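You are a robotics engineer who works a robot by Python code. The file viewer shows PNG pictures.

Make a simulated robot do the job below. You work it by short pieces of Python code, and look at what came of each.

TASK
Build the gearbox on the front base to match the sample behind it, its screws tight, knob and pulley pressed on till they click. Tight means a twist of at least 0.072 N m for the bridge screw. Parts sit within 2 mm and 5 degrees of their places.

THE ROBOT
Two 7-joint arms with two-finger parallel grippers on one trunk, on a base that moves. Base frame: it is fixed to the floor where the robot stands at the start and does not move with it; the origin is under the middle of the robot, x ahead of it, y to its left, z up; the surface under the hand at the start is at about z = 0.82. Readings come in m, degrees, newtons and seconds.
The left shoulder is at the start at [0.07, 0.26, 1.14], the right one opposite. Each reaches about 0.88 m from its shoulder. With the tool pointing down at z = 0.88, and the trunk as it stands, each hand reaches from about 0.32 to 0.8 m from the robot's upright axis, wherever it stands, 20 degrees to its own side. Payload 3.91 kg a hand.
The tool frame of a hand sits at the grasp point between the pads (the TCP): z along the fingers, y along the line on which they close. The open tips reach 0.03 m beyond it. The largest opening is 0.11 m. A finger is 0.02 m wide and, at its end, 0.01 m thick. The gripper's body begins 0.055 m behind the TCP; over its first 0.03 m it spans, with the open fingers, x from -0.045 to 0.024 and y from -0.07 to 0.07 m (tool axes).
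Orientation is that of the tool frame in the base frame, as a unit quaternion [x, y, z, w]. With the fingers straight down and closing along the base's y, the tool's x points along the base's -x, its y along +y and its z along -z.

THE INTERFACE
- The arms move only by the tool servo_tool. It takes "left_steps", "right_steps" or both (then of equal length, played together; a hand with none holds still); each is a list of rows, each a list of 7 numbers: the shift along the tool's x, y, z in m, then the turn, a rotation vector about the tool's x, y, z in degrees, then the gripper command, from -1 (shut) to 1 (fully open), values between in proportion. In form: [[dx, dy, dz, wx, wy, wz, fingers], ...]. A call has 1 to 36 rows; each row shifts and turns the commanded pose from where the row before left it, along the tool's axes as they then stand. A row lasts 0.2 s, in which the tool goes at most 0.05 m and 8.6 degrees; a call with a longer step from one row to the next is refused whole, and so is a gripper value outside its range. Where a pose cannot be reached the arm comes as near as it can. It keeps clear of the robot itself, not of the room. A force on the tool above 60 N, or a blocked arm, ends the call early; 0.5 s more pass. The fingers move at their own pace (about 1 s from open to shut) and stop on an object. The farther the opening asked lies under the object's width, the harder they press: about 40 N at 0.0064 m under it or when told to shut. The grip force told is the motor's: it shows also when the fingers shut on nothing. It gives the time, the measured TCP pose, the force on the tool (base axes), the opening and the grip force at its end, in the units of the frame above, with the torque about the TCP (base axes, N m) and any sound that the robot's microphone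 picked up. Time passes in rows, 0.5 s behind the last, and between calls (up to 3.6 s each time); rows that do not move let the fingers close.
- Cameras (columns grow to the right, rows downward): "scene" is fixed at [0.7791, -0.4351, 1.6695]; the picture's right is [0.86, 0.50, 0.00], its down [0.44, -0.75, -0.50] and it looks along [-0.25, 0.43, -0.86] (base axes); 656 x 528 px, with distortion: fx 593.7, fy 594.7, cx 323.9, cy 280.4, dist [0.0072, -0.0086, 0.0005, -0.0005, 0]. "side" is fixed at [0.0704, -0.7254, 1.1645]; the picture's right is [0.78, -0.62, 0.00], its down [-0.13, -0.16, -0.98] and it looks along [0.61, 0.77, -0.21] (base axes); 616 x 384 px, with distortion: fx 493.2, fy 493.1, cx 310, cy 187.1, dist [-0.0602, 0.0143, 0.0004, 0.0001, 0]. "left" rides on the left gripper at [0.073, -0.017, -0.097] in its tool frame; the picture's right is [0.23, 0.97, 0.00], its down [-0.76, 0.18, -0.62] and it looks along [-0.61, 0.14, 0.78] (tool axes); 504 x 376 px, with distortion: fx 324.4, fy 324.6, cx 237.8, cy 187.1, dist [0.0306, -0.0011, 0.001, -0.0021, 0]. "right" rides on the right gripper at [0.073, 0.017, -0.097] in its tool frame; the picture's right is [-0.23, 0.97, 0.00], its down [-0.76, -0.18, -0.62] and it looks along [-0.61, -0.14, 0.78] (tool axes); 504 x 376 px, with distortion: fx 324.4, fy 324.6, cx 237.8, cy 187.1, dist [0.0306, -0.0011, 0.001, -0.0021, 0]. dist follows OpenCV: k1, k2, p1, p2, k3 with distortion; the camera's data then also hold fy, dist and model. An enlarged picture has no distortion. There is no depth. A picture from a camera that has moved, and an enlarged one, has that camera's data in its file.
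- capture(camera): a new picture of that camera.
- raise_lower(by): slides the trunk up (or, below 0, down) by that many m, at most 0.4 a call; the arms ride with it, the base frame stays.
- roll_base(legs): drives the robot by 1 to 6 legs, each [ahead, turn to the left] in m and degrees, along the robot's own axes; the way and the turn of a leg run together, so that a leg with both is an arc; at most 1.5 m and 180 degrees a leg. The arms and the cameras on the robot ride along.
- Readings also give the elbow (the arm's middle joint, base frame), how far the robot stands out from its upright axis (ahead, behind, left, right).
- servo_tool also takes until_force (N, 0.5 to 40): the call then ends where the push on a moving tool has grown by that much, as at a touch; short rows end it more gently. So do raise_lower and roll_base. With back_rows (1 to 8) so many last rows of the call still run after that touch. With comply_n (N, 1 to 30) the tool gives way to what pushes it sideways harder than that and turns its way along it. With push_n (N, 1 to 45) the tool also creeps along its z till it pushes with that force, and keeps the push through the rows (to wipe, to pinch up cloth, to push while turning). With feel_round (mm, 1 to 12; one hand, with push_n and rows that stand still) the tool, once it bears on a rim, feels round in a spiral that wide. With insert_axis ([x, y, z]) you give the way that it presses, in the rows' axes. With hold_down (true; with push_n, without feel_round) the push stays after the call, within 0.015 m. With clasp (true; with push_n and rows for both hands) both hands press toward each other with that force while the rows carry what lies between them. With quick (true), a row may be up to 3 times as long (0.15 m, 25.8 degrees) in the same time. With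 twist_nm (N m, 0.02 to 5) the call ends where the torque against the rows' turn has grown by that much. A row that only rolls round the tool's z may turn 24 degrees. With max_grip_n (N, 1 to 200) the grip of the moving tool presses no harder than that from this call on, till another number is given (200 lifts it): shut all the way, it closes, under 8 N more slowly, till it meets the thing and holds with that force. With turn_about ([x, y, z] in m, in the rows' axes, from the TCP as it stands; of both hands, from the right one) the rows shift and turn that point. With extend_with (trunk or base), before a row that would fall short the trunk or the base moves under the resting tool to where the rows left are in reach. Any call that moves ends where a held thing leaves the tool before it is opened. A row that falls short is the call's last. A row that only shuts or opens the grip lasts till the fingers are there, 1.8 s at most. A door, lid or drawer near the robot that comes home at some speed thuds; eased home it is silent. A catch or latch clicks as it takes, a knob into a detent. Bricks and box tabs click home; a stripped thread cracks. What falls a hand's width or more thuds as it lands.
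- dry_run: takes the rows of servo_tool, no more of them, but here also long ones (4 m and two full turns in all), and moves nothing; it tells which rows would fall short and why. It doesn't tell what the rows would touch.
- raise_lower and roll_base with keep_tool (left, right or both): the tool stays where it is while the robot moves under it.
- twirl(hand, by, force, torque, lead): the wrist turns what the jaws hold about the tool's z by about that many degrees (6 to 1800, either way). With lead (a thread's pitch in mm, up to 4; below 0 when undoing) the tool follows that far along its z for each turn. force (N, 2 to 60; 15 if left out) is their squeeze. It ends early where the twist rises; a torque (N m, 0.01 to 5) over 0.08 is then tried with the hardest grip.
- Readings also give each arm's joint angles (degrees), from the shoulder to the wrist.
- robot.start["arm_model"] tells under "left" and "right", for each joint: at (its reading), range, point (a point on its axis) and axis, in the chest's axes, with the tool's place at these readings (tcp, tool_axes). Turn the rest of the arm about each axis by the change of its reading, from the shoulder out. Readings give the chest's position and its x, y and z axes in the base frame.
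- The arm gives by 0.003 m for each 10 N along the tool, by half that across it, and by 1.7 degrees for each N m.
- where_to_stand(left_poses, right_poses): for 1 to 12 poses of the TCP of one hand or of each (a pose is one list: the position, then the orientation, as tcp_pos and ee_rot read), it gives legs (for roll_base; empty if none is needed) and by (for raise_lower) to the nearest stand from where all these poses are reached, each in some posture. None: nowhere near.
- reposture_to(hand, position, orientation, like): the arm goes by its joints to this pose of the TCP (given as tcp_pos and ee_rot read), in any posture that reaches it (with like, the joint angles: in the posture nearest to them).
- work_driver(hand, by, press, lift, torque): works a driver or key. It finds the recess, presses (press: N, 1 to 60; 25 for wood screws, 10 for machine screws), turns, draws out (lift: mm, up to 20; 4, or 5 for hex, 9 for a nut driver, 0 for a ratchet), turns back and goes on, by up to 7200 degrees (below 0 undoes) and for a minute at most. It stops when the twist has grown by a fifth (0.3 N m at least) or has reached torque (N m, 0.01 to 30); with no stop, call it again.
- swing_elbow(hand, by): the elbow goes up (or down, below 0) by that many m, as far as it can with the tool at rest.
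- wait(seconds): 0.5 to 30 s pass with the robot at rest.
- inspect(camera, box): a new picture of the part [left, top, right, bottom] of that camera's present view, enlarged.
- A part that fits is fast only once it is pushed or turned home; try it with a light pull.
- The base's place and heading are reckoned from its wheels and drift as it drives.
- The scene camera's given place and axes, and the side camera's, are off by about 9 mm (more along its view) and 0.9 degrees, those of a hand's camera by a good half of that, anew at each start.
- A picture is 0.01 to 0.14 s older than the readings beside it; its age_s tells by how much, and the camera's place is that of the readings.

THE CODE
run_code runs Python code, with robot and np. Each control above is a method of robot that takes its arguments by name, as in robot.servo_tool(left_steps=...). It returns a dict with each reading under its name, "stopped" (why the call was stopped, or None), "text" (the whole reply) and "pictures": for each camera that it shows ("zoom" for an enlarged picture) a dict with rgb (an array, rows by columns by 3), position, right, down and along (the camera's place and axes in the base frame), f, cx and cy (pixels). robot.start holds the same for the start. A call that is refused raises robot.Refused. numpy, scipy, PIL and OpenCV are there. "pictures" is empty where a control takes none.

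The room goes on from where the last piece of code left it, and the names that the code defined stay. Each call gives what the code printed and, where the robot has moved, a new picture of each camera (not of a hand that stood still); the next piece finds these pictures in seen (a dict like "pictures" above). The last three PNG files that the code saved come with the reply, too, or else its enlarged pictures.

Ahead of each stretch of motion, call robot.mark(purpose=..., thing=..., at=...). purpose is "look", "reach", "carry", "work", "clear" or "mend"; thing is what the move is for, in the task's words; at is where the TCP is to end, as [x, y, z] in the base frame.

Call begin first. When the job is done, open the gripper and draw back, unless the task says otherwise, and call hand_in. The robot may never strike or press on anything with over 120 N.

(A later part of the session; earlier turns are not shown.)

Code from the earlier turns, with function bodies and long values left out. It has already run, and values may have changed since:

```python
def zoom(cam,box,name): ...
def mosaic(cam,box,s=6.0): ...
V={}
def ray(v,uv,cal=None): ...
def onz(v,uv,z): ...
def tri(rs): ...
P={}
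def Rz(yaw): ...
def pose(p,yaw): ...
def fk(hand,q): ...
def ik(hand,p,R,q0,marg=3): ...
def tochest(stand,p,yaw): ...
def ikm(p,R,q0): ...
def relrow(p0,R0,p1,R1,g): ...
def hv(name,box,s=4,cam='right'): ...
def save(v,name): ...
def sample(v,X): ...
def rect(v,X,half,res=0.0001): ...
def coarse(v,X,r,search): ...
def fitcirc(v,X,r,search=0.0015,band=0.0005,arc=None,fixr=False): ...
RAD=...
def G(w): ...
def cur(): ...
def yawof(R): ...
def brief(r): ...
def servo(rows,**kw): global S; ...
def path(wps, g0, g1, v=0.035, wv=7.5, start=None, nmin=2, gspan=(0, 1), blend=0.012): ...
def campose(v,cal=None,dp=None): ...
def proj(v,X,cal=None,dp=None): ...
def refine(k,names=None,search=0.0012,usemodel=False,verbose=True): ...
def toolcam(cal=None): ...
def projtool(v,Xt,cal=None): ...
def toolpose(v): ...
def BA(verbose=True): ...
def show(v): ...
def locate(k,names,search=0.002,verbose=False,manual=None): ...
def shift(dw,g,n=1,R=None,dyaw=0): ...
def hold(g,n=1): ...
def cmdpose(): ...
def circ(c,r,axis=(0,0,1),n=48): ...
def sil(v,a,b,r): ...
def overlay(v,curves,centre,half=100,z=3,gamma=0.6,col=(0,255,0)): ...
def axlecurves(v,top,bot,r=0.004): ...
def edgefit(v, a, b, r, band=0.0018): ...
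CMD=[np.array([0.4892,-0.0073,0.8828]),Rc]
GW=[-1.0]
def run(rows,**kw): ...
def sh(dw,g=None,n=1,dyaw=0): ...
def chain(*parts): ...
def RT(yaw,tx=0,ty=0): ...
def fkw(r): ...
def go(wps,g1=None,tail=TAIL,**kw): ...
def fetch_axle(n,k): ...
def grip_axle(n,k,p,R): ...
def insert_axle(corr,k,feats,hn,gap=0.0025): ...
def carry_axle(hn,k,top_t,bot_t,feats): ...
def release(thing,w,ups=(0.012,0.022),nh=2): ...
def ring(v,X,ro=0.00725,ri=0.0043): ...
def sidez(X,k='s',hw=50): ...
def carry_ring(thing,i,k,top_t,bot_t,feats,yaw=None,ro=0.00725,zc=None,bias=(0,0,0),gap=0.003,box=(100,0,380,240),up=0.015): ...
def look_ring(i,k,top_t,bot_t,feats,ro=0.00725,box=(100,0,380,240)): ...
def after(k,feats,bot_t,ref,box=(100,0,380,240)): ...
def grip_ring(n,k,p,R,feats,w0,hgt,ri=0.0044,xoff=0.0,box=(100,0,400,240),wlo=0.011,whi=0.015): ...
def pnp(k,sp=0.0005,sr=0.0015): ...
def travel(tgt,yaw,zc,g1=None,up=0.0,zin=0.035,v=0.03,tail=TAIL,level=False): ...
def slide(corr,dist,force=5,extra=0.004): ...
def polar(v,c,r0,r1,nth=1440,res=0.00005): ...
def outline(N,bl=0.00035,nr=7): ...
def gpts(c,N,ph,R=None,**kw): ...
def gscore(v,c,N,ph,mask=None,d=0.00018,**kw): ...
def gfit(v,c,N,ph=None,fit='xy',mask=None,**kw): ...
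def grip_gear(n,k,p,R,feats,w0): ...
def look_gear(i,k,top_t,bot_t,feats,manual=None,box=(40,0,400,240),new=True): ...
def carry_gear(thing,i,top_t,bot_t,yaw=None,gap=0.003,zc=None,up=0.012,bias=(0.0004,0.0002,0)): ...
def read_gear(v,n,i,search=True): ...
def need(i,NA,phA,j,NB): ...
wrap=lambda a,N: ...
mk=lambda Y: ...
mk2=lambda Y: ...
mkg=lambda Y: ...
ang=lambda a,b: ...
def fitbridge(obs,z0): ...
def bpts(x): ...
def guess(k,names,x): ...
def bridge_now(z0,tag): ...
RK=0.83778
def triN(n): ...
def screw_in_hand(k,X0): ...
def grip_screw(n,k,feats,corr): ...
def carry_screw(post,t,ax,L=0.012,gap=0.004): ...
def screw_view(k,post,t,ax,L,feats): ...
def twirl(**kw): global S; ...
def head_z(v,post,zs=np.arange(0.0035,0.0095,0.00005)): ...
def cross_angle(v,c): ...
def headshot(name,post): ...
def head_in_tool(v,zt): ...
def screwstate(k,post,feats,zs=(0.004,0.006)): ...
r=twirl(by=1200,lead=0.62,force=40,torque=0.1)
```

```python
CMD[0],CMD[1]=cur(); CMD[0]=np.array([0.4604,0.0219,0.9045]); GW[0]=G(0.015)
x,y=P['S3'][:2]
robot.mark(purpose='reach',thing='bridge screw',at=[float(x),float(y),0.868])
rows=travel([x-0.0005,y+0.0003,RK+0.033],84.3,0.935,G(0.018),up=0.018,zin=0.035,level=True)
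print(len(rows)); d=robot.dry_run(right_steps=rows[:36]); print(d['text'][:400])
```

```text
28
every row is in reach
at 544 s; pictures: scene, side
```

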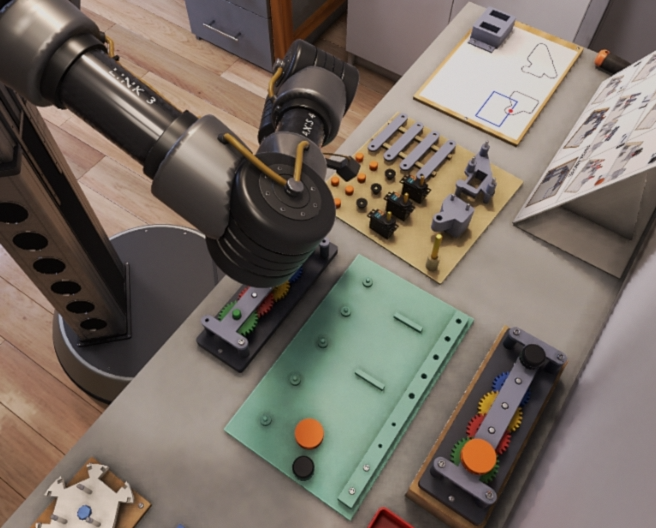

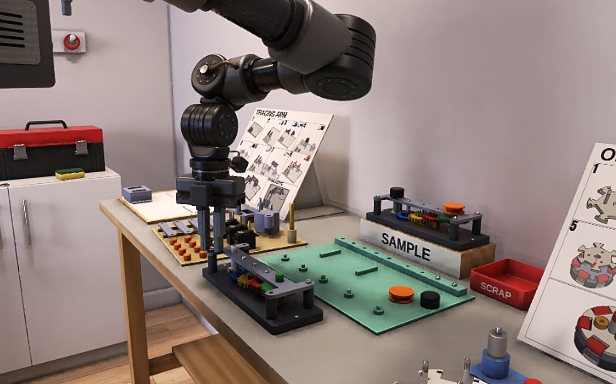

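```python
robot.mark(purpose='clear',thing='bridge screw',at=[0.4604,0.0219,0.929])
run(go([(CMD[0]+[0,0,0.008],CMD[1]),(CMD[0]+[0,0,0.024],Rz(yawof(CMD[1])))],G(0.017),tail=None))
print(CMD[0]); 
robot.mark(purpose='reach',thing='bridge screw',at=[float(x),float(y),0.868])
run(travel([x-0.0005,y+0.0003,RK+0.036],84.3,0.935,G(0.018),zin=0.035,level=True))
hv('r83',[130,0,330,240],5); p,R=locate('r83',['S3','S4'])
print(np.round((P['S3']-p)*1000,2),CMD[0])
```

```text
t 544.7 p [459.6  20.5 927.3] yaw -144.62 tilt [0. 0.] F [0.7, 0.0, -0.2] T [-0.01, -0.02, -0.02] w 17.2 gf 0.0 stopped None ["right joints allow a turn about the tool's z of: [180.0, -160.0]"]
[0.4604 0.0219 0.9285]
t 550.2 p [ 734.2 -259.2  874.5] yaw 84.41 tilt [-0.01 -0.16] F [0.3, -0.2, -0.8] T [0.03, 0.0, -0.02] w 17.2 gf 0.0 stopped None ["right joints allow a turn about the tool's z of: [140.0, -230.0]"]
r83 {'S3': 0.7, 'S4': 0.5}
tool [ 735.5  -259.17  873.5 ] yaw 84.24 tilt [ 0.05 -0.1 ] reading [ 734.2 -259.2  874.5]
[  1.39  -0.35 -31.7 ] [ 0.73639356 -0.25922164  0.87378   ]
at 550 s; pictures: scene, right, side, 1287_zoom.png, 1288_zoom.png, 1289_zoom.png
```

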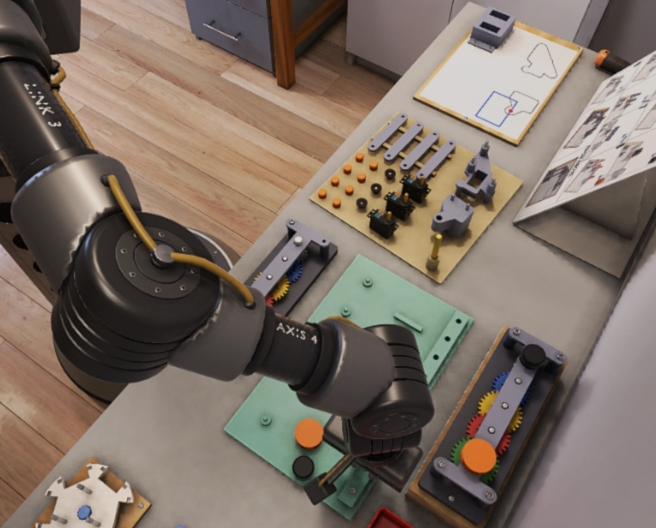

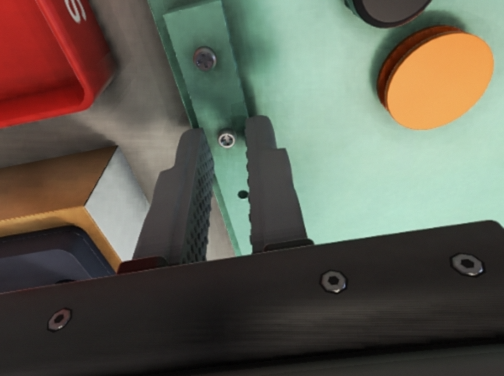

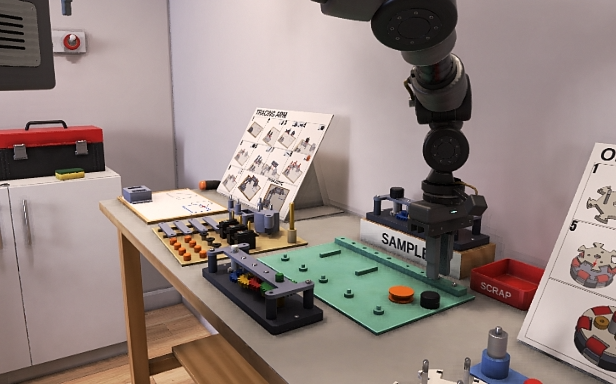

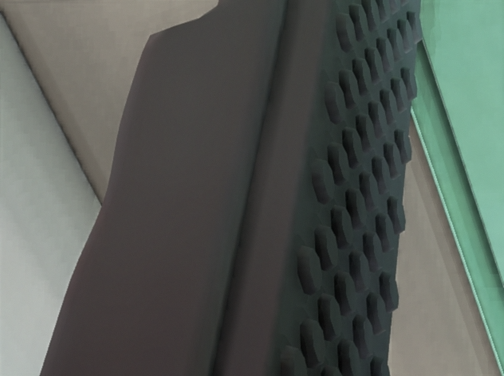

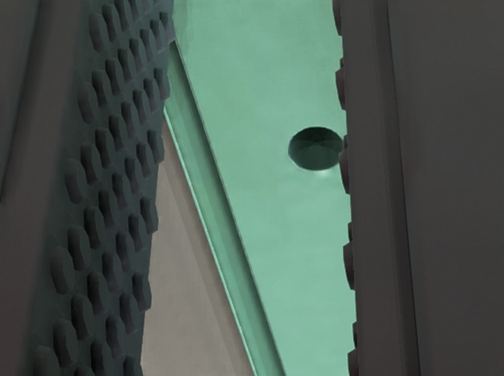

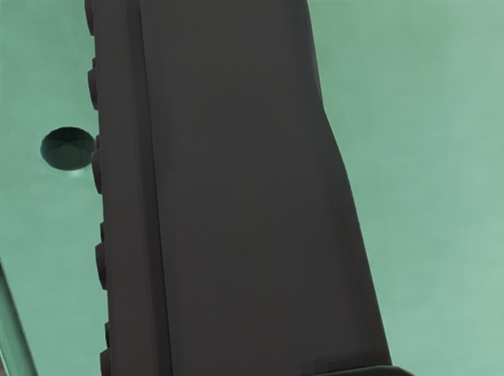

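```python
run(sh([0.0013,-0.0005,-0.004],G(0.016),2)+sh([0,0,-0.005],G(0.016),7),until_force=2.5)
hv('r84',[170,20,290,190],5); p,R=locate('r84',['S3','S4'])
e=P['S3']-p; print(np.round(e*1000,2),CMD[0])
assert abs(p[2]-0.8679)<0.0007 and np.linalg.norm(e[:2])<0.001
CMD[0][2]=0.8679
t,ax=grip_screw('S3','r85',['S4'],(0.7*e[0],0.7*e[1]-0.0003))
print(t,ax)
```

```text
t 552.1 p [ 737.4 -260.7  868.3] yaw 84.25 tilt [ 0.08 -0.08] F [0.3, 0.9, 1.6] T [0.01, 0.01, 0.0] w 16.2 gf 0.2 stopped stopped in row 7 (right hand): the force on the tool changed by as much as was asked; the commanded pose now lies on the row's line, as far along as the tool got ["right joints allow a turn about the tool's z of: [140.0, -230.0]", "stopped in row 7 (right hand): the force on the tool changed by as much as was asked; the commanded pose now lies on the row's line, as far along as the tool got"]
r84 {'S3': 0.7, 'S4': 0.5}
tool [ 737.73 -260.05  867.82] yaw 84.22 tilt [-0.04 -0.09] reading [ 737.4 -260.7  868.3]
[ -0.83   0.53 -26.02] [ 0.73769356 -0.25972164  0.8683    ]
t 553.1 p [ 736.3 -259.   868.5] yaw 84.25 tilt [ 0.08 -0.08] F [-1.1, -0.1, 1.3] T [-0.01, 0.04, -0.01] w 7.9 gf 40.4 stopped None ["right joints allow a turn about the tool's z of: [140.0, -230.0]"]
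r85 {'S4': 0.1}
tool [ 736.63 -259.65  868.89] yaw 84.35 tilt [ 0.01 -0.14] reading [ 736.3 -259.   868.5]
head top in tool [ 0.2  -0.08 27.09] 3.61 0.019
[ 2.00721824e-04 -8.00404534e-05  2.70865899e-02] [-2.41655920e-03  4.99235259e-04  9.99996955e-01]
at 553 s; pictures: scene, right, side, 1302_zoom.png, 1303_zoom.png, 1304_zoom.png
```

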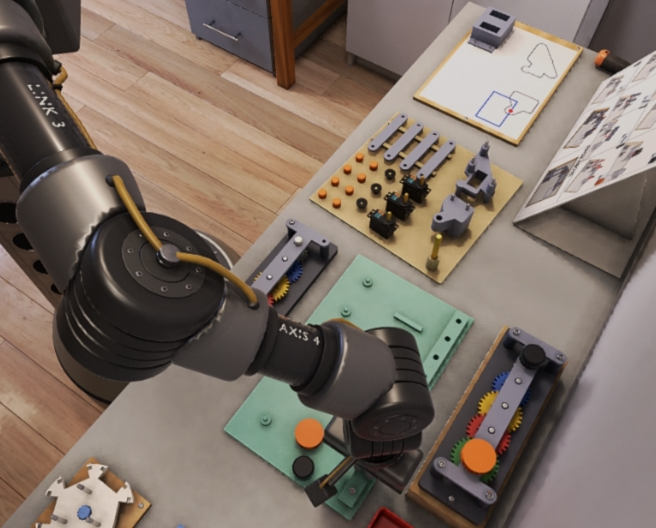

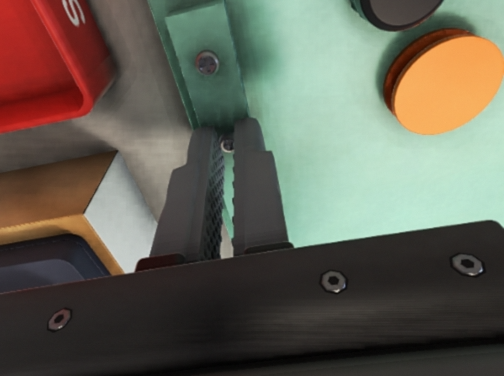

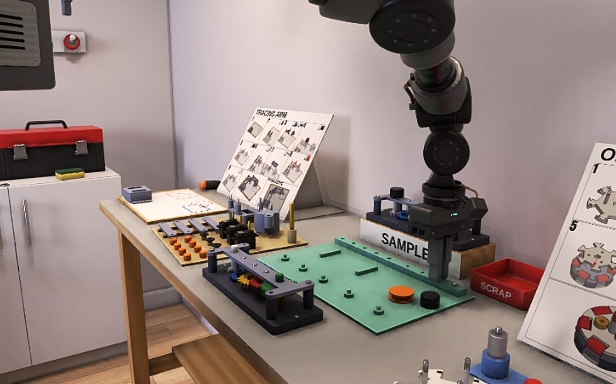

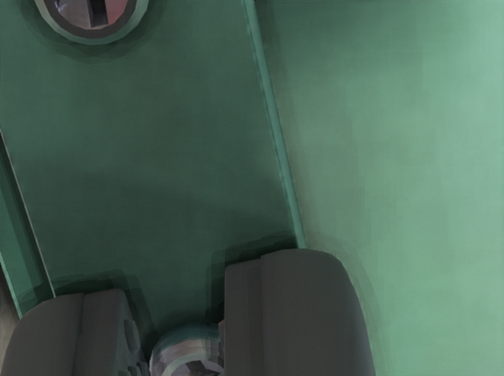

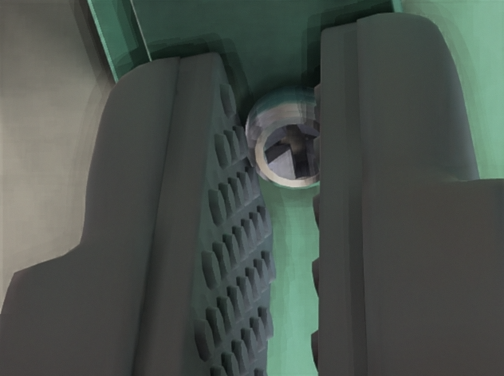

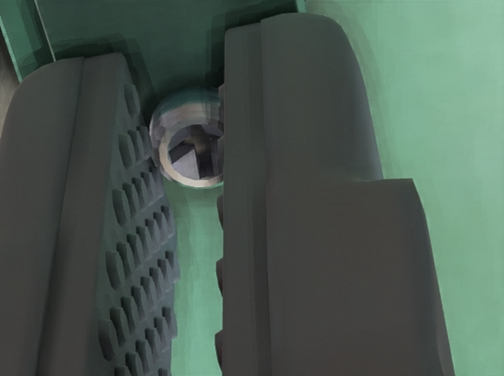

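```python
V['sd86']=mosaic('side',[196,232,326,338],6)
for n in ('QLf','QRn'):
    X,rr,e=fitcirc(V['sd86'],P[n],0.003,0.0015); print(n,np.round((X-P[n])*1000,2),round(rr*1000,2),round(e,3),'hole-post',np.round((X-P['P'+n[1:]])*1000,2))
carry_screw('Rn',t,ax,L=0.0105)
hv('r86',[80,0,330,240],5); sidez(P['QRn']+[0,0,0.01])
p,R,e=screw_view('r86','Rn',t,ax,0.010,['QRn'])
```

```text
QLf [-0.01 -0.31  0.  ] 2.94 0.078 hole-post [-1.02 -0.54  5.99]
QRn [-0.05  0.09  0.  ] 2.98 0.034 hole-post [-0.11 -0.55  6.01]
t 557.7 p [ 437.4 -189.9  916.4] yaw 84.41 tilt [-0.01 -0.16] F [0.3, 0.2, 0.0] T [-0.02, -0.02, 0.01] w 7.9 gf 40.3 stopped None ["right joints allow a turn about the tool's z of: [80.0, -260.0]"]
r86 {'QRn': 0.1}
tool [ 438.12 -188.52  917.64] yaw 84.38 tilt [ 0.04 -0.12] reading [ 437.4 -189.9  916.4]
head top in tool [ 0.25 -0.04 27.09] 3.61 0.018
cmd [ 438.61 -188.61  918.67] tip-post [-0.32  0.26  3.47] side lateral [0.12 0.33]
at 558 s; pictures: scene, right, side, z1.png
```

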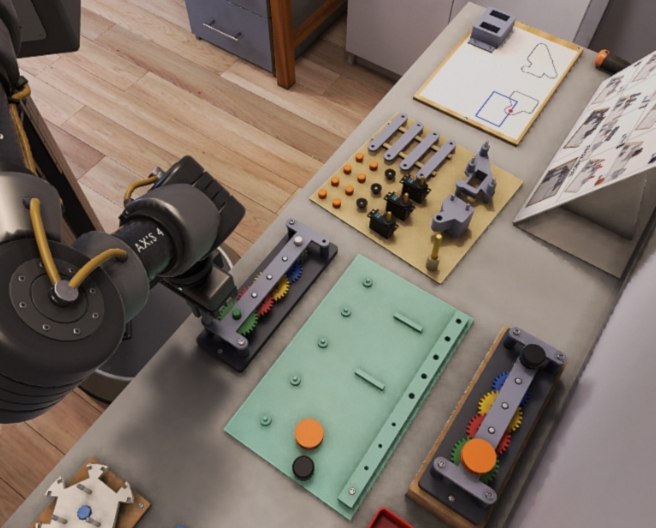

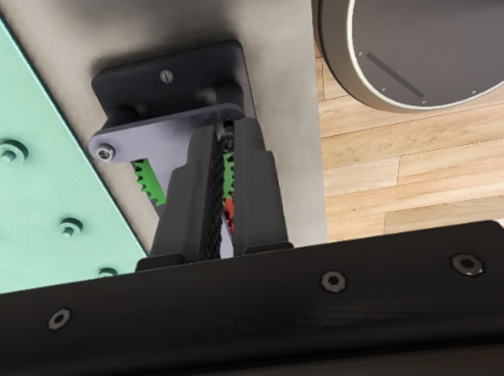

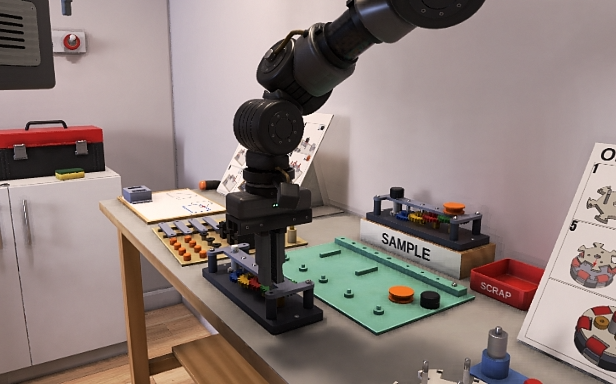

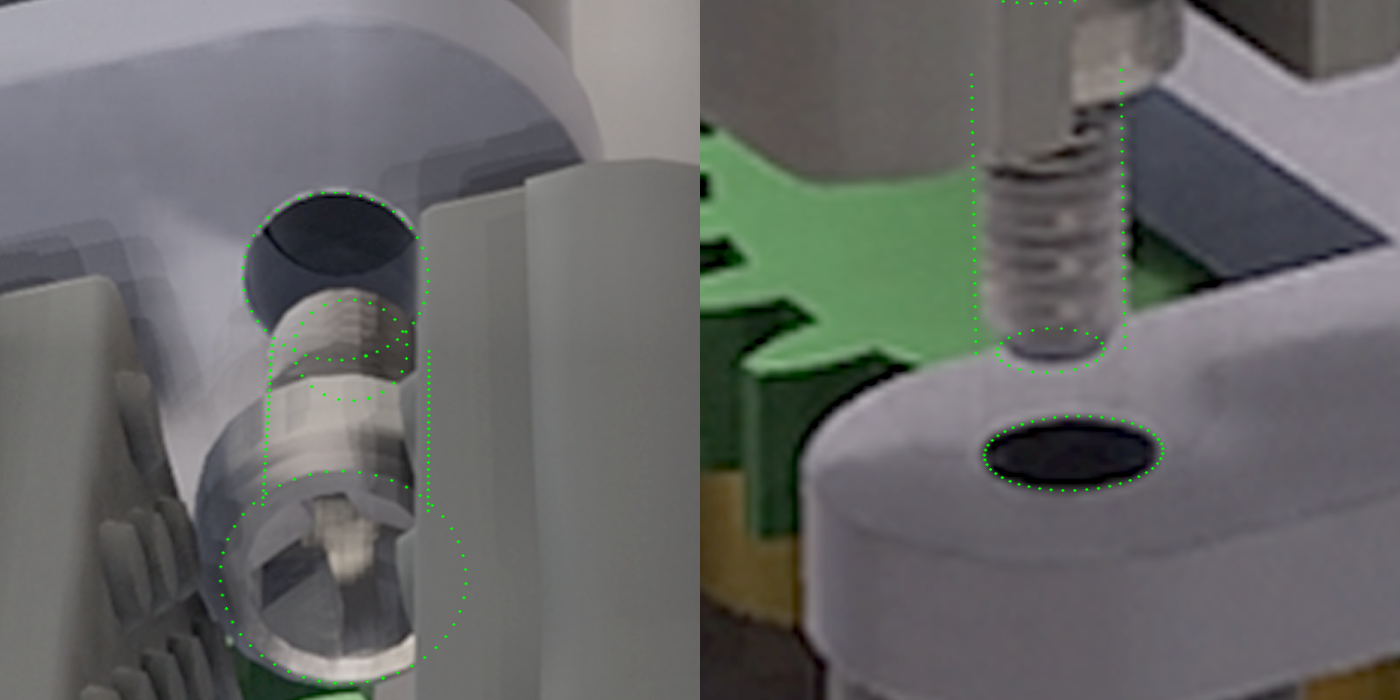

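```python
run(sh([-0.0001,-0.00035,-0.003],-1,2)+sh([0,0,-0.005],-1,3)+sh([0,0,-0.007],-1,7),until_force=3)
hv('r87',[80,0,330,240],5); sidez(P['QRn']+[0,0,0.01])
P['kRf']=P['PRf']+[0,0,0.0101]; RAD['kRf']=0.00363
p,R,e=screw_view('r87','Rn',t,ax,0.010,['kRf'])
```

```text
t 559.9 p [ 437.9 -188.3  907.7] yaw 84.32 tilt [-0.01 -0.16] F [-1.3, 0.3, -0.2] T [0.0, 0.03, 0.0] w 7.6 gf 39.7 stopped stopped in row 8 (right hand): the force on the tool changed by as much as was asked; the commanded pose now lies on the row's line, as far along as the tool got ["right joints allow a turn about the tool's z of: [80.0, -260.0]", "stopped in row 8 (right hand): the force on the tool changed by as much as was asked; the commanded pose now lies on the row's line, as far along as the tool got"]
r87 {'kRf': 0.1}
tool [ 438.86 -188.46  908.05] yaw 84.32 tilt [-0.02 -0.14] reading [ 437.9 -188.3  907.7]
head top in tool [ 4.800e-01 -1.000e-02  2.709e+01] 3.59 0.019
cmd [ 438.51 -188.96  907.7 ] tip-post [ 0.38  0.31 -6.12] side lateral [-0.28 -0.25]
at 560 s; pictures: scene, right, side, z1.png
```

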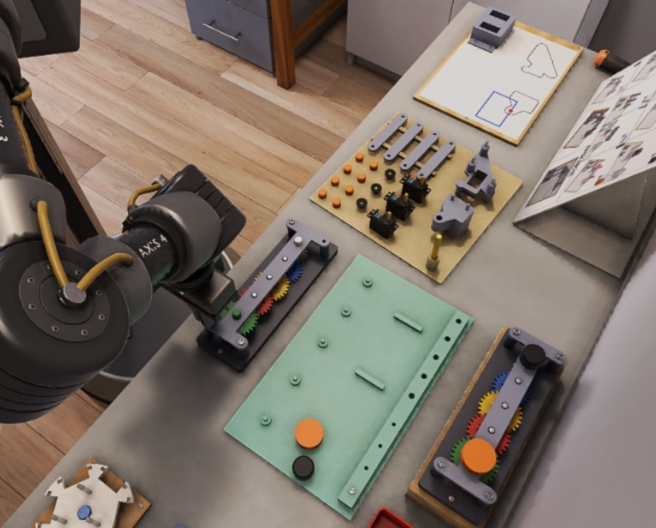

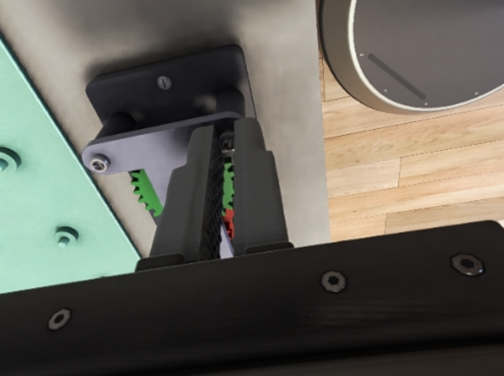

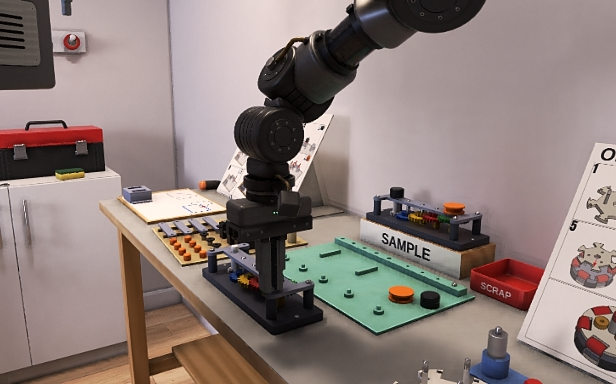

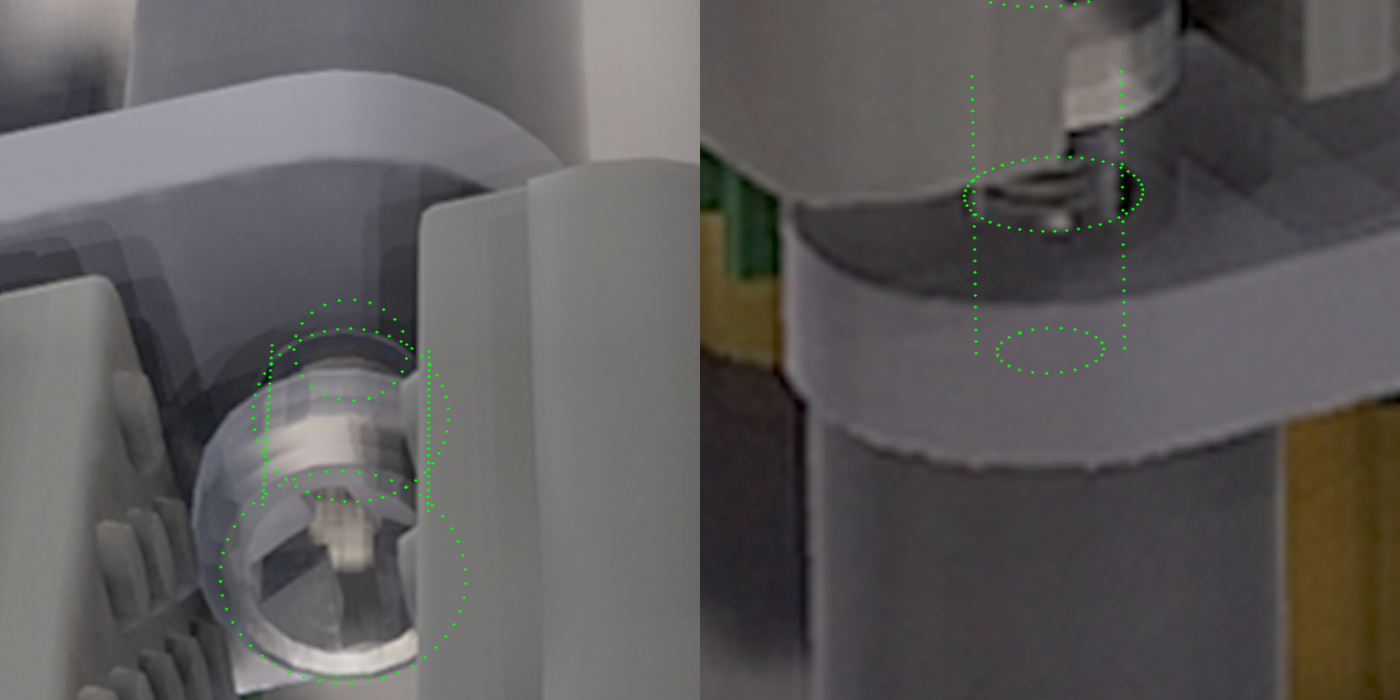

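```python
robot.mark(purpose='work',thing='bridge screw',at=[0.4385,-0.189,0.9043])
r=twirl(by=900,lead=0.72,force=40,torque=0.1)
sidez(P['QRn']+[0,0,0.005]); hv('r88',[80,0,330,240],5); p,R=locate('r88',['kRf'])
z1,sc1=head_z(V['s'],'Rn'); z2,sc2=head_z(V['r88'],'Rn'); print(z1,sc1,z2,sc2)
c=P['PRn']+[0,0,0.006]
save(np.hstack([overlay(V[k],[circ(c+[0,0,z2],0.00363),circ(c+[0,0,z2-0.004],0.0045)],c,h_,z_) for k,h_,z_ in(('s',50,7),('r88',116.7,3))]),'z1.png')
```

```text
t 615.1 p [ 438.7 -189.5  905.1] yaw 83.52 tilt [-0.19 -0.48] F [0.0, 0.9, 0.6] T [0.0, -0.02, -0.03] w 14.7 gf 0.1 stopped None ['fingers rolled: 900.0', 'strokes: 6']
{'stopped': None, 'fingers rolled': 900.0, 'strokes': 6} [19.0, 78.0, -58.6, 134.7, -68.8, -35.0, 91.9]
r88 {'kRf': 0.1}
tool [ 438.89 -188.54  905.96] yaw 83.51 tilt [-0.2  -0.54] reading [ 438.7 -189.5  905.1]
0.006050000000000007 6.9953265 0.0058000000000000065 8.535794
at 615 s; pictures: scene, right, side, z1.png
```

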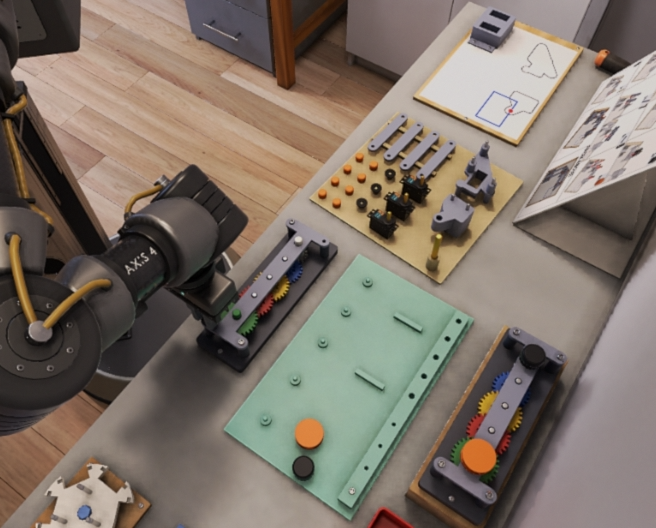

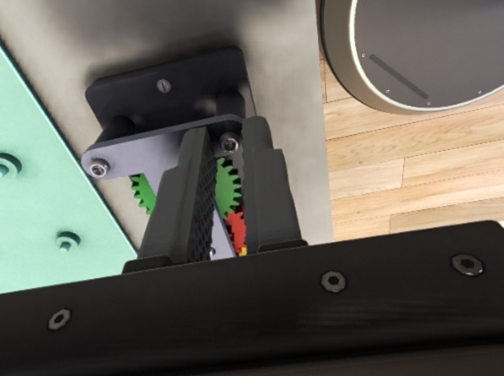

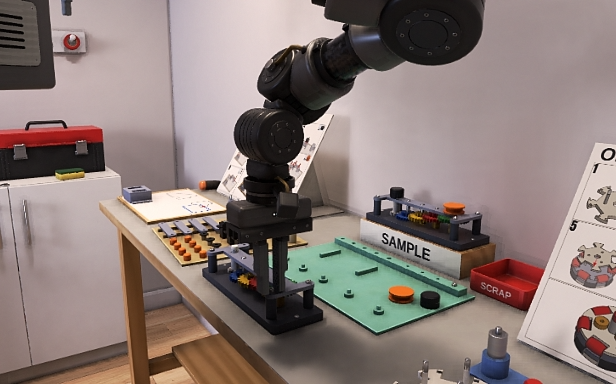

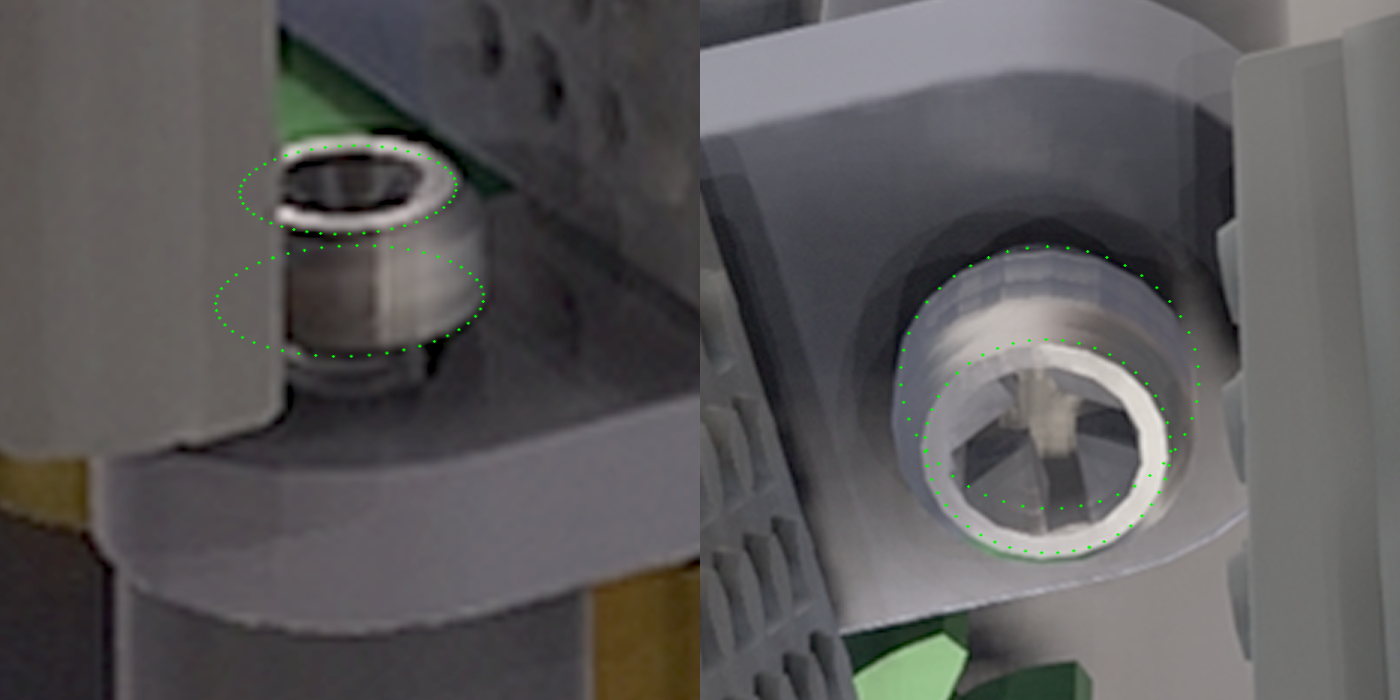

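```python
r=twirl(by=1200,lead=0.58,force=40,torque=0.1)
print([l for l in r['text'].split('\n') if 'sound' in l or 'heard' in l])
sidez(P['QRn']+[0,0,0.005]); hv('r89',[80,0,400,240],5); p,R=locate('r89',['kRf'])
z1,sc1=head_z(V['s'],'Rn'); z2,sc2=head_z(V['r89'],'Rn'); print(z1,sc1,z2,sc2)
c=P['PRn']+[0,0,0.006]
save(np.hstack([overlay(V[k],[circ(c+[0,0,0.0041],0.00363),circ(c,0.0045)],c,h_,z_) for k,h_,z_ in(('s',50,7),('r89',116.7,3))]),'z1.png')
```

```text
t 678.3 p [ 438.7 -187.5  903.5] yaw 87.58 tilt [-0.91 -1.03] F [0.9, 0.0, -0.2] T [0.01, 0.0, 0.0] w 15.0 gf 0.0 stopped the twist at the wrist rose to the torque asked for ['fingers rolled: 916.0', 'strokes: 7', 'stopped: the twist at the wrist rose to the torque asked for']
{'stopped': 'the twist at the wrist rose to the torque asked for', 'fingers rolled': 916.0, 'strokes': 7} [10.2, 75.6, -46.4, 134.0, -74.3, -33.9, 88.3]
[]
r89 {'kRf': 0.0}
tool [ 439.66 -187.16  903.38] yaw 87.46 tilt [-0.93 -0.99] reading [ 438.7 -187.5  903.5]
0.004000000000000002 5.601653 0.004500000000000002 4.9187717
at 678 s; pictures: scene, right, side, z1.png
```

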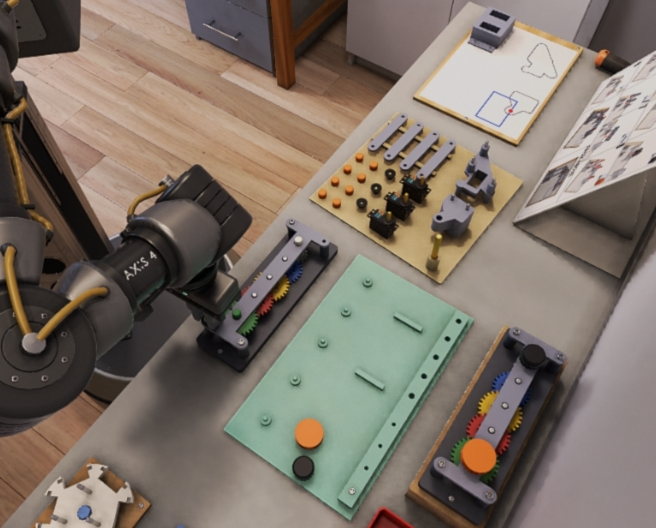

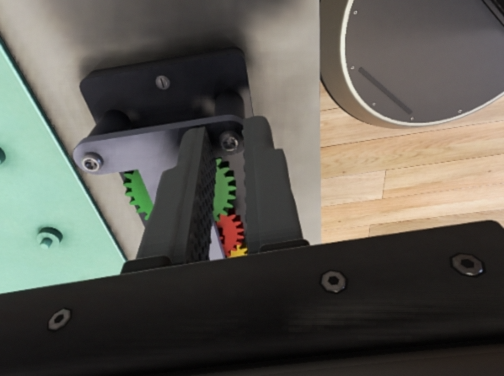

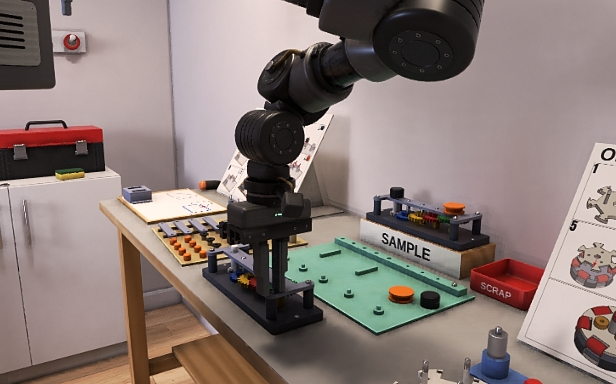

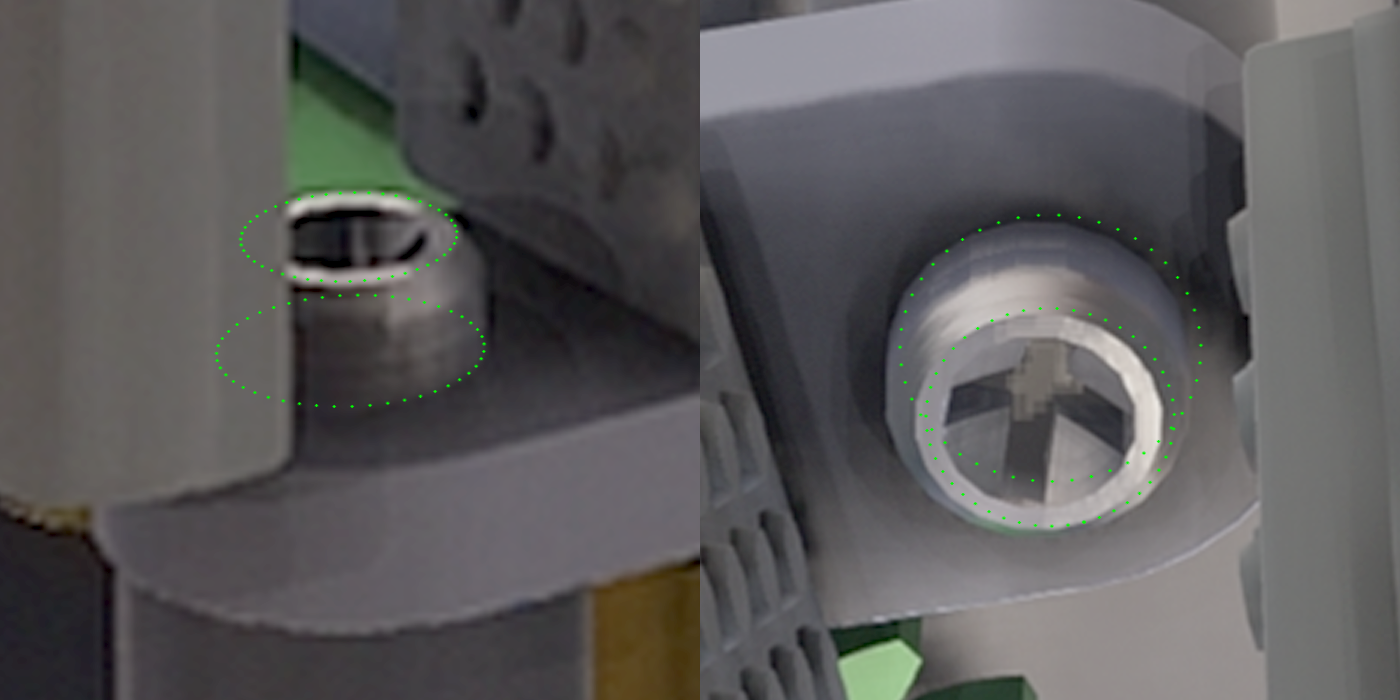

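```python
X=P['PRn']+[0,0,0.010]
Xc,rr,e=fitcirc(V['r89'],X,0.00363,0.001,0.0004); a0=cross_angle(V['r89'],Xc); im0=rect(V['r89'],Xc,0.006,0.00003).astype(np.uint8); print('head at',np.round((Xc-X)*1000,2),a0)
pp=toolpose(V['r89'])[0]-(Xc-X); print(np.round(pp*1000,2))
CMD[0]=pp.copy(); CMD[1]=cur()[1]; GW[0]=G(0.015)
tg=np.array([X[0]+0.0001,X[1]+0.0001,0.9044])
run(go([(tg,Rz(yawof(CMD[1])))],G(0.013),tail=None)+hold(-1,2))
hv('r90',[80,100,280,200],5); p,R=locate('r90',['kRf'])
```

```text
head at [0.38 0.1  0.  ] (np.float64(61.90904195559962), np.float64(0.4571658593335324))
[ 439.28 -187.26  903.38]
t 679.5 p [ 439.  -188.8  904.6] yaw 87.57 tilt [-0.16  0.  ] F [0.2, 1.6, 0.5] T [0.08, 0.02, 0.03] w 7.3 gf 40.0 stopped None ["right joints allow a turn about the tool's z of: [80.0, -260.0]"]
r90 {'kRf': 0.1}
tool [ 437.93 -189.    905.78] yaw 87.57 tilt [-0.07  0.02] reading [ 439.  -188.8  904.6]
at 680 s; pictures: scene, right, side, 1378_zoom.png, 1379_zoom.png, 1380_zoom.png
```

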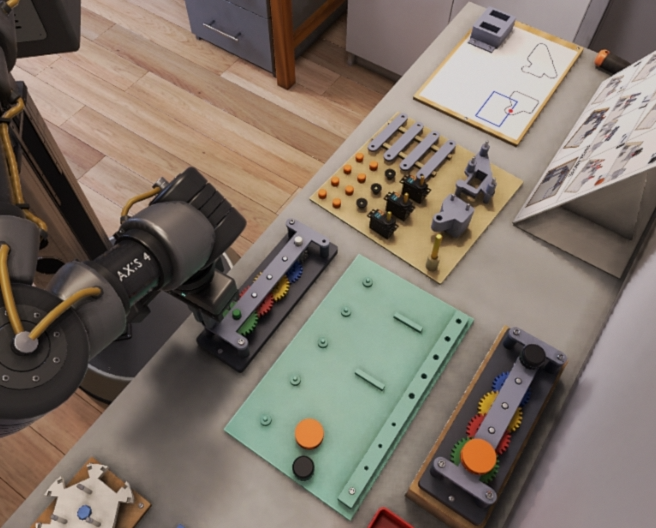

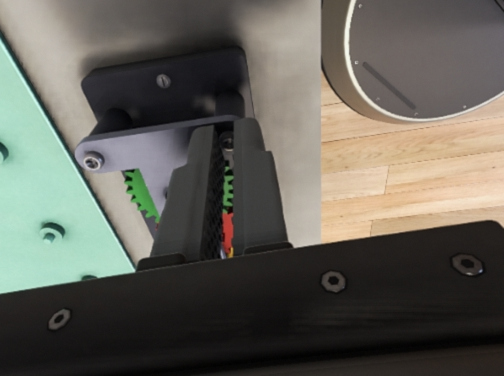

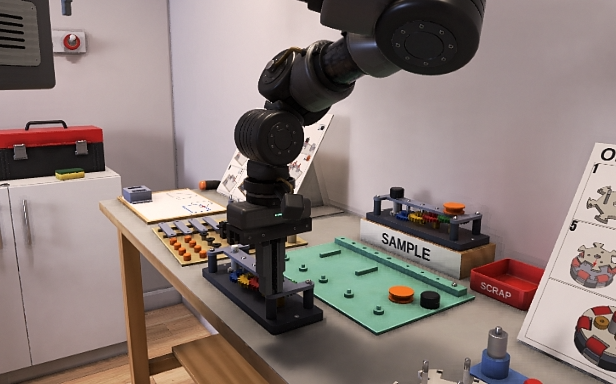

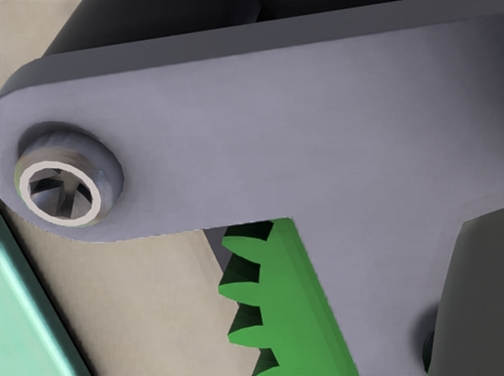

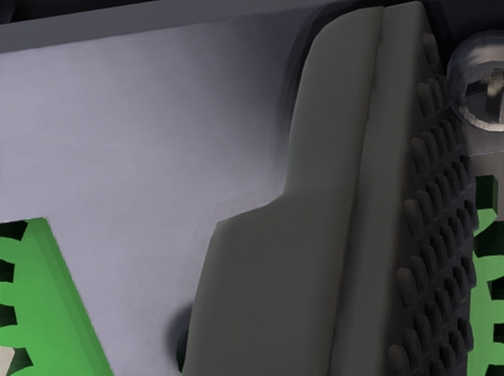

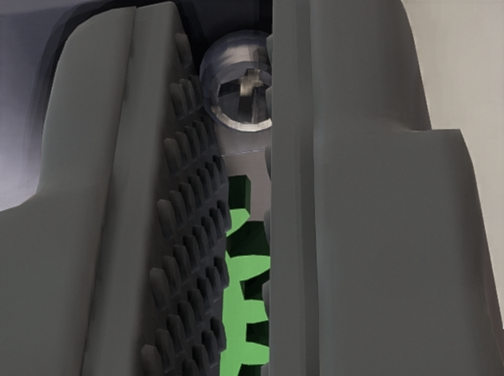

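```python
r=run([[0,0,0,0,0,2.0,-1]]*24,twist_nm=0.095)
print([l for l in r['text'].split('\n') if 'sound' in l or 'heard' in l])
hv('r91',[80,100,280,200],5)
```

```text
t 686.6 p [ 439.  -189.2  904.7] yaw 39.77 tilt [-0.44  0.21] F [-1.6, 2.9, -0.1] T [0.09, 0.04, 0.0] w 7.2 gf 39.8 stopped None ["right joints allow a turn about the tool's z of: [30.0, -300.0]"]
[]
at 687 s; pictures: scene, right, side, 1386_zoom.png, 1387_zoom.png, 1388_zoom.png
```

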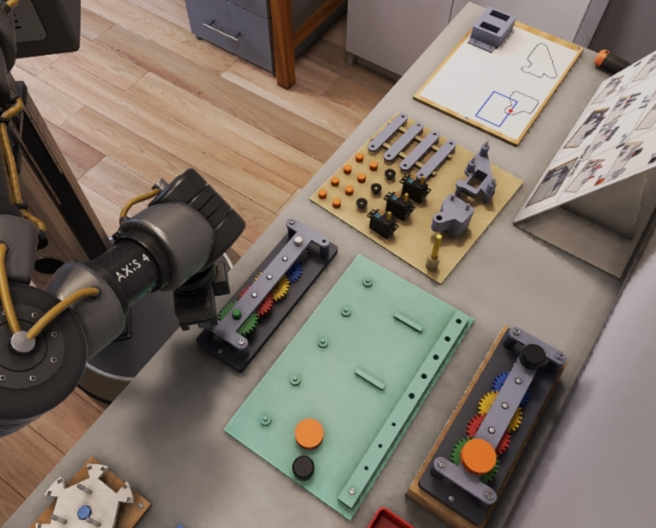

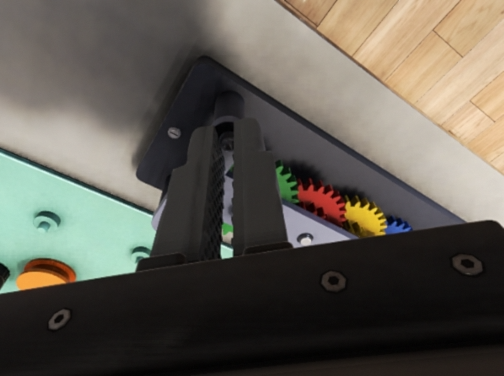

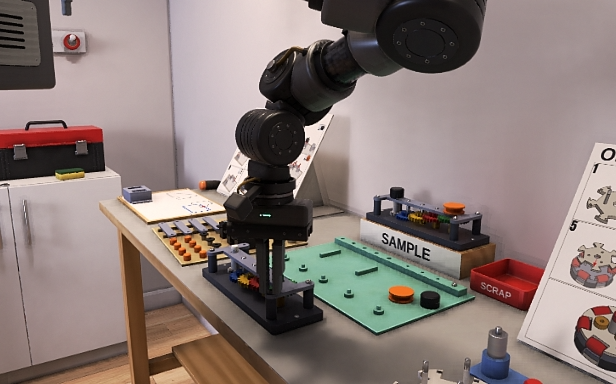

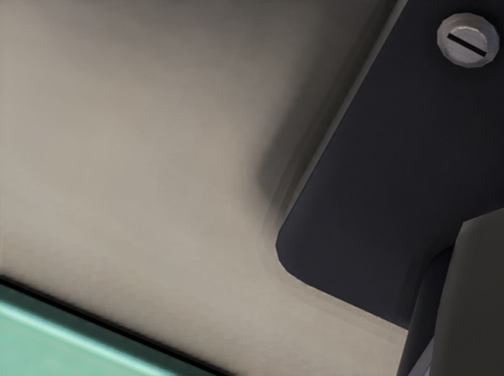

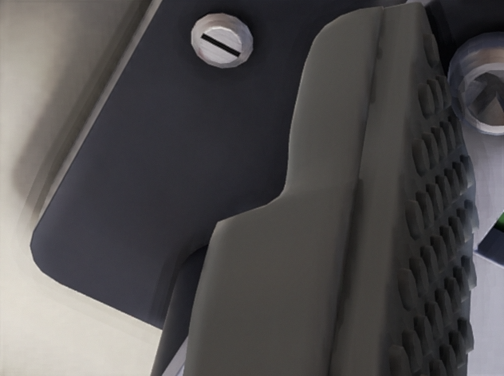

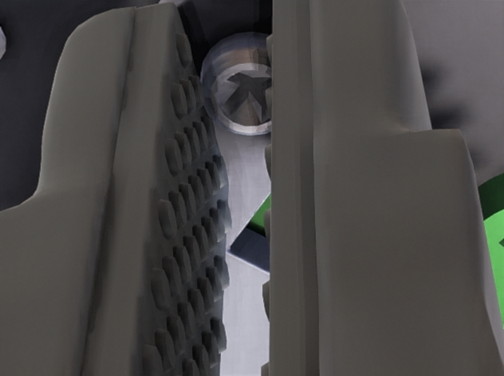

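```python
def headrect(k):
    v=V[k]; p,R=toolpose(v); c=p+R.apply([0,0,0.0275]); c[2]=0.8771
    X,rr,e=fitcirc(v,c,0.00363,0.0015,0.0004); print(k,np.round(X*1000,2),round(rr*1000,2),round(e,3),cross_angle(v,X))
    im=rect(v,X,0.006,0.00003).astype(float); return (255*(np.clip(im/np.percentile(im,99),0,1))**0.7).astype(np.uint8)
save(np.hstack([headrect(k) for k in('r88','r89','r90','r91')]),'z1.png')
```

```text
r88 [ 439.06 -187.94  877.1 ] 3.68 0.001 (np.float64(2.455688455597017), np.float64(0.391481611781446))
r89 [ 438.9  -188.95  877.1 ] 3.6 0.001 (np.float64(61.909749702453226), np.float64(0.45710539149046764))
r90 [ 438.12 -188.9   877.1 ] 3.63 0.016 (np.float64(40.51626356708143), np.float64(0.3463790221607127))
r91 [ 438.72 -188.95  877.1 ] 3.71 0.043 (np.float64(59.20378611539746), np.float64(0.22136967773200267))
at 687 s; pictures: z1.png
```

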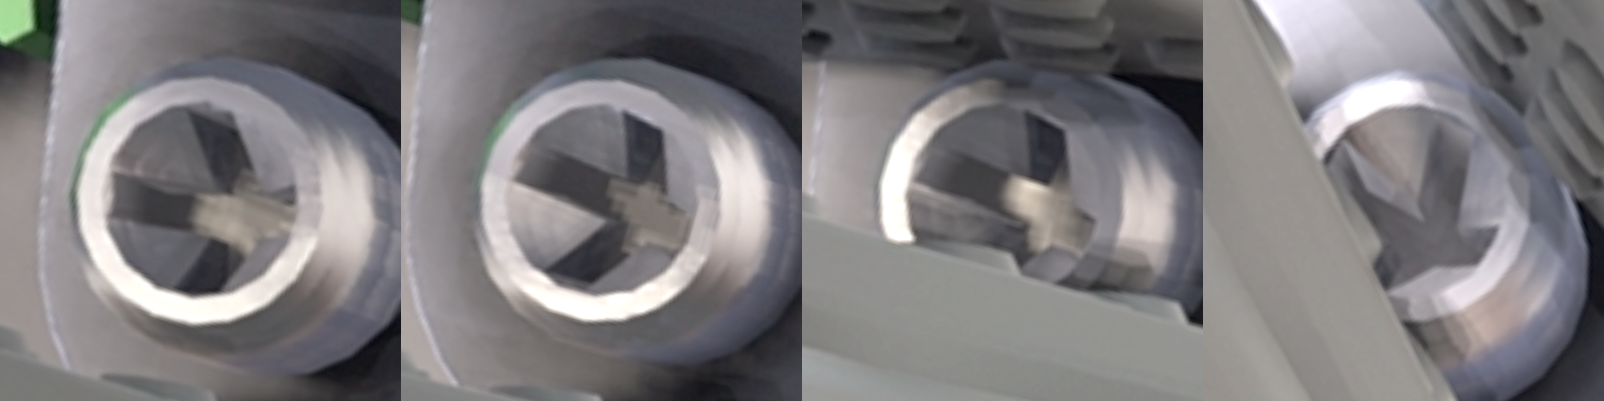

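```python
r=run([[0,0,0,0,0,3.0,-1]]*9,twist_nm=0.078)
print(r['text'][-700:])
hv('r92',[190,110,280,177],5)
save(np.hstack([headrect(k) for k in('r89','r91','r92')]),'z1.png')
```

```text
t 687.7 p [ 438.7 -189.1  904.7] yaw 32.88 tilt [-0.14  0.08] F [-0.1, 1.1, 0.3] T [-0.01, 0.04, 0.01] w 7.4 gf 40.4 stopped stopped in row 4 (right hand): the torque grew by the amount asked; the commanded pose is now the measured one ["right joints allow a turn about the tool's z of: [30.0, -310.0]", 'stopped in row 4 (right hand): the torque grew by the amount asked; the commanded pose is now the measured one']
t_ee_rot: [-0.283, 0.959, 0.001, -0.001]
right_contact_force: [-0.1, 1.1, 0.3]
right_ft_torque: [-0.01, 0.04, 0.01]
right_gripper_width: 0.0074
right_grip_force: 40.4
right_joint angles: [8.5, 76.9, -46.3, 134.5, -71.0, -35.1, 141.3]
right_elbow: [0.4795, -0.4144, 1.2399]
right joints allow a turn about the tool's z of: [30.0, -310.0]
trunk travel left (down, up): [-0.851, 0.089]
robot x, y, heading: [-0.0016, -0.0031, 39.2]
stands out: [0.621, 0.284, 0.4, 0.699]
chest position: [0.0008, -0.0003, 1.3413]
chest axes: [[0.7729, 0.6345, 0.0], [-0.6345, 0.7729, 0.0], [0.0001, 0.0, 1.0]]
stopped in row 4 (right hand): the torque grew by the amount asked; the commanded pose is now the measured one
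r89 [ 438.9  -188.95  877.1 ] 3.6 0.001 (np.float64(61.909749702453226), np.float64(0.45710539149046764))
r91 [ 438.72 -188.95  877.1 ] 3.71 0.043 (np.float64(59.20378611539746), np.float64(0.22136967773200267))
r92 [ 437.78 -188.83  877.1 ] 3.62 0.039 (np.float64(54.56613936238689), np.float64(0.3676874432980993))
at 688 s; pictures: scene, right, side, z1.png
```

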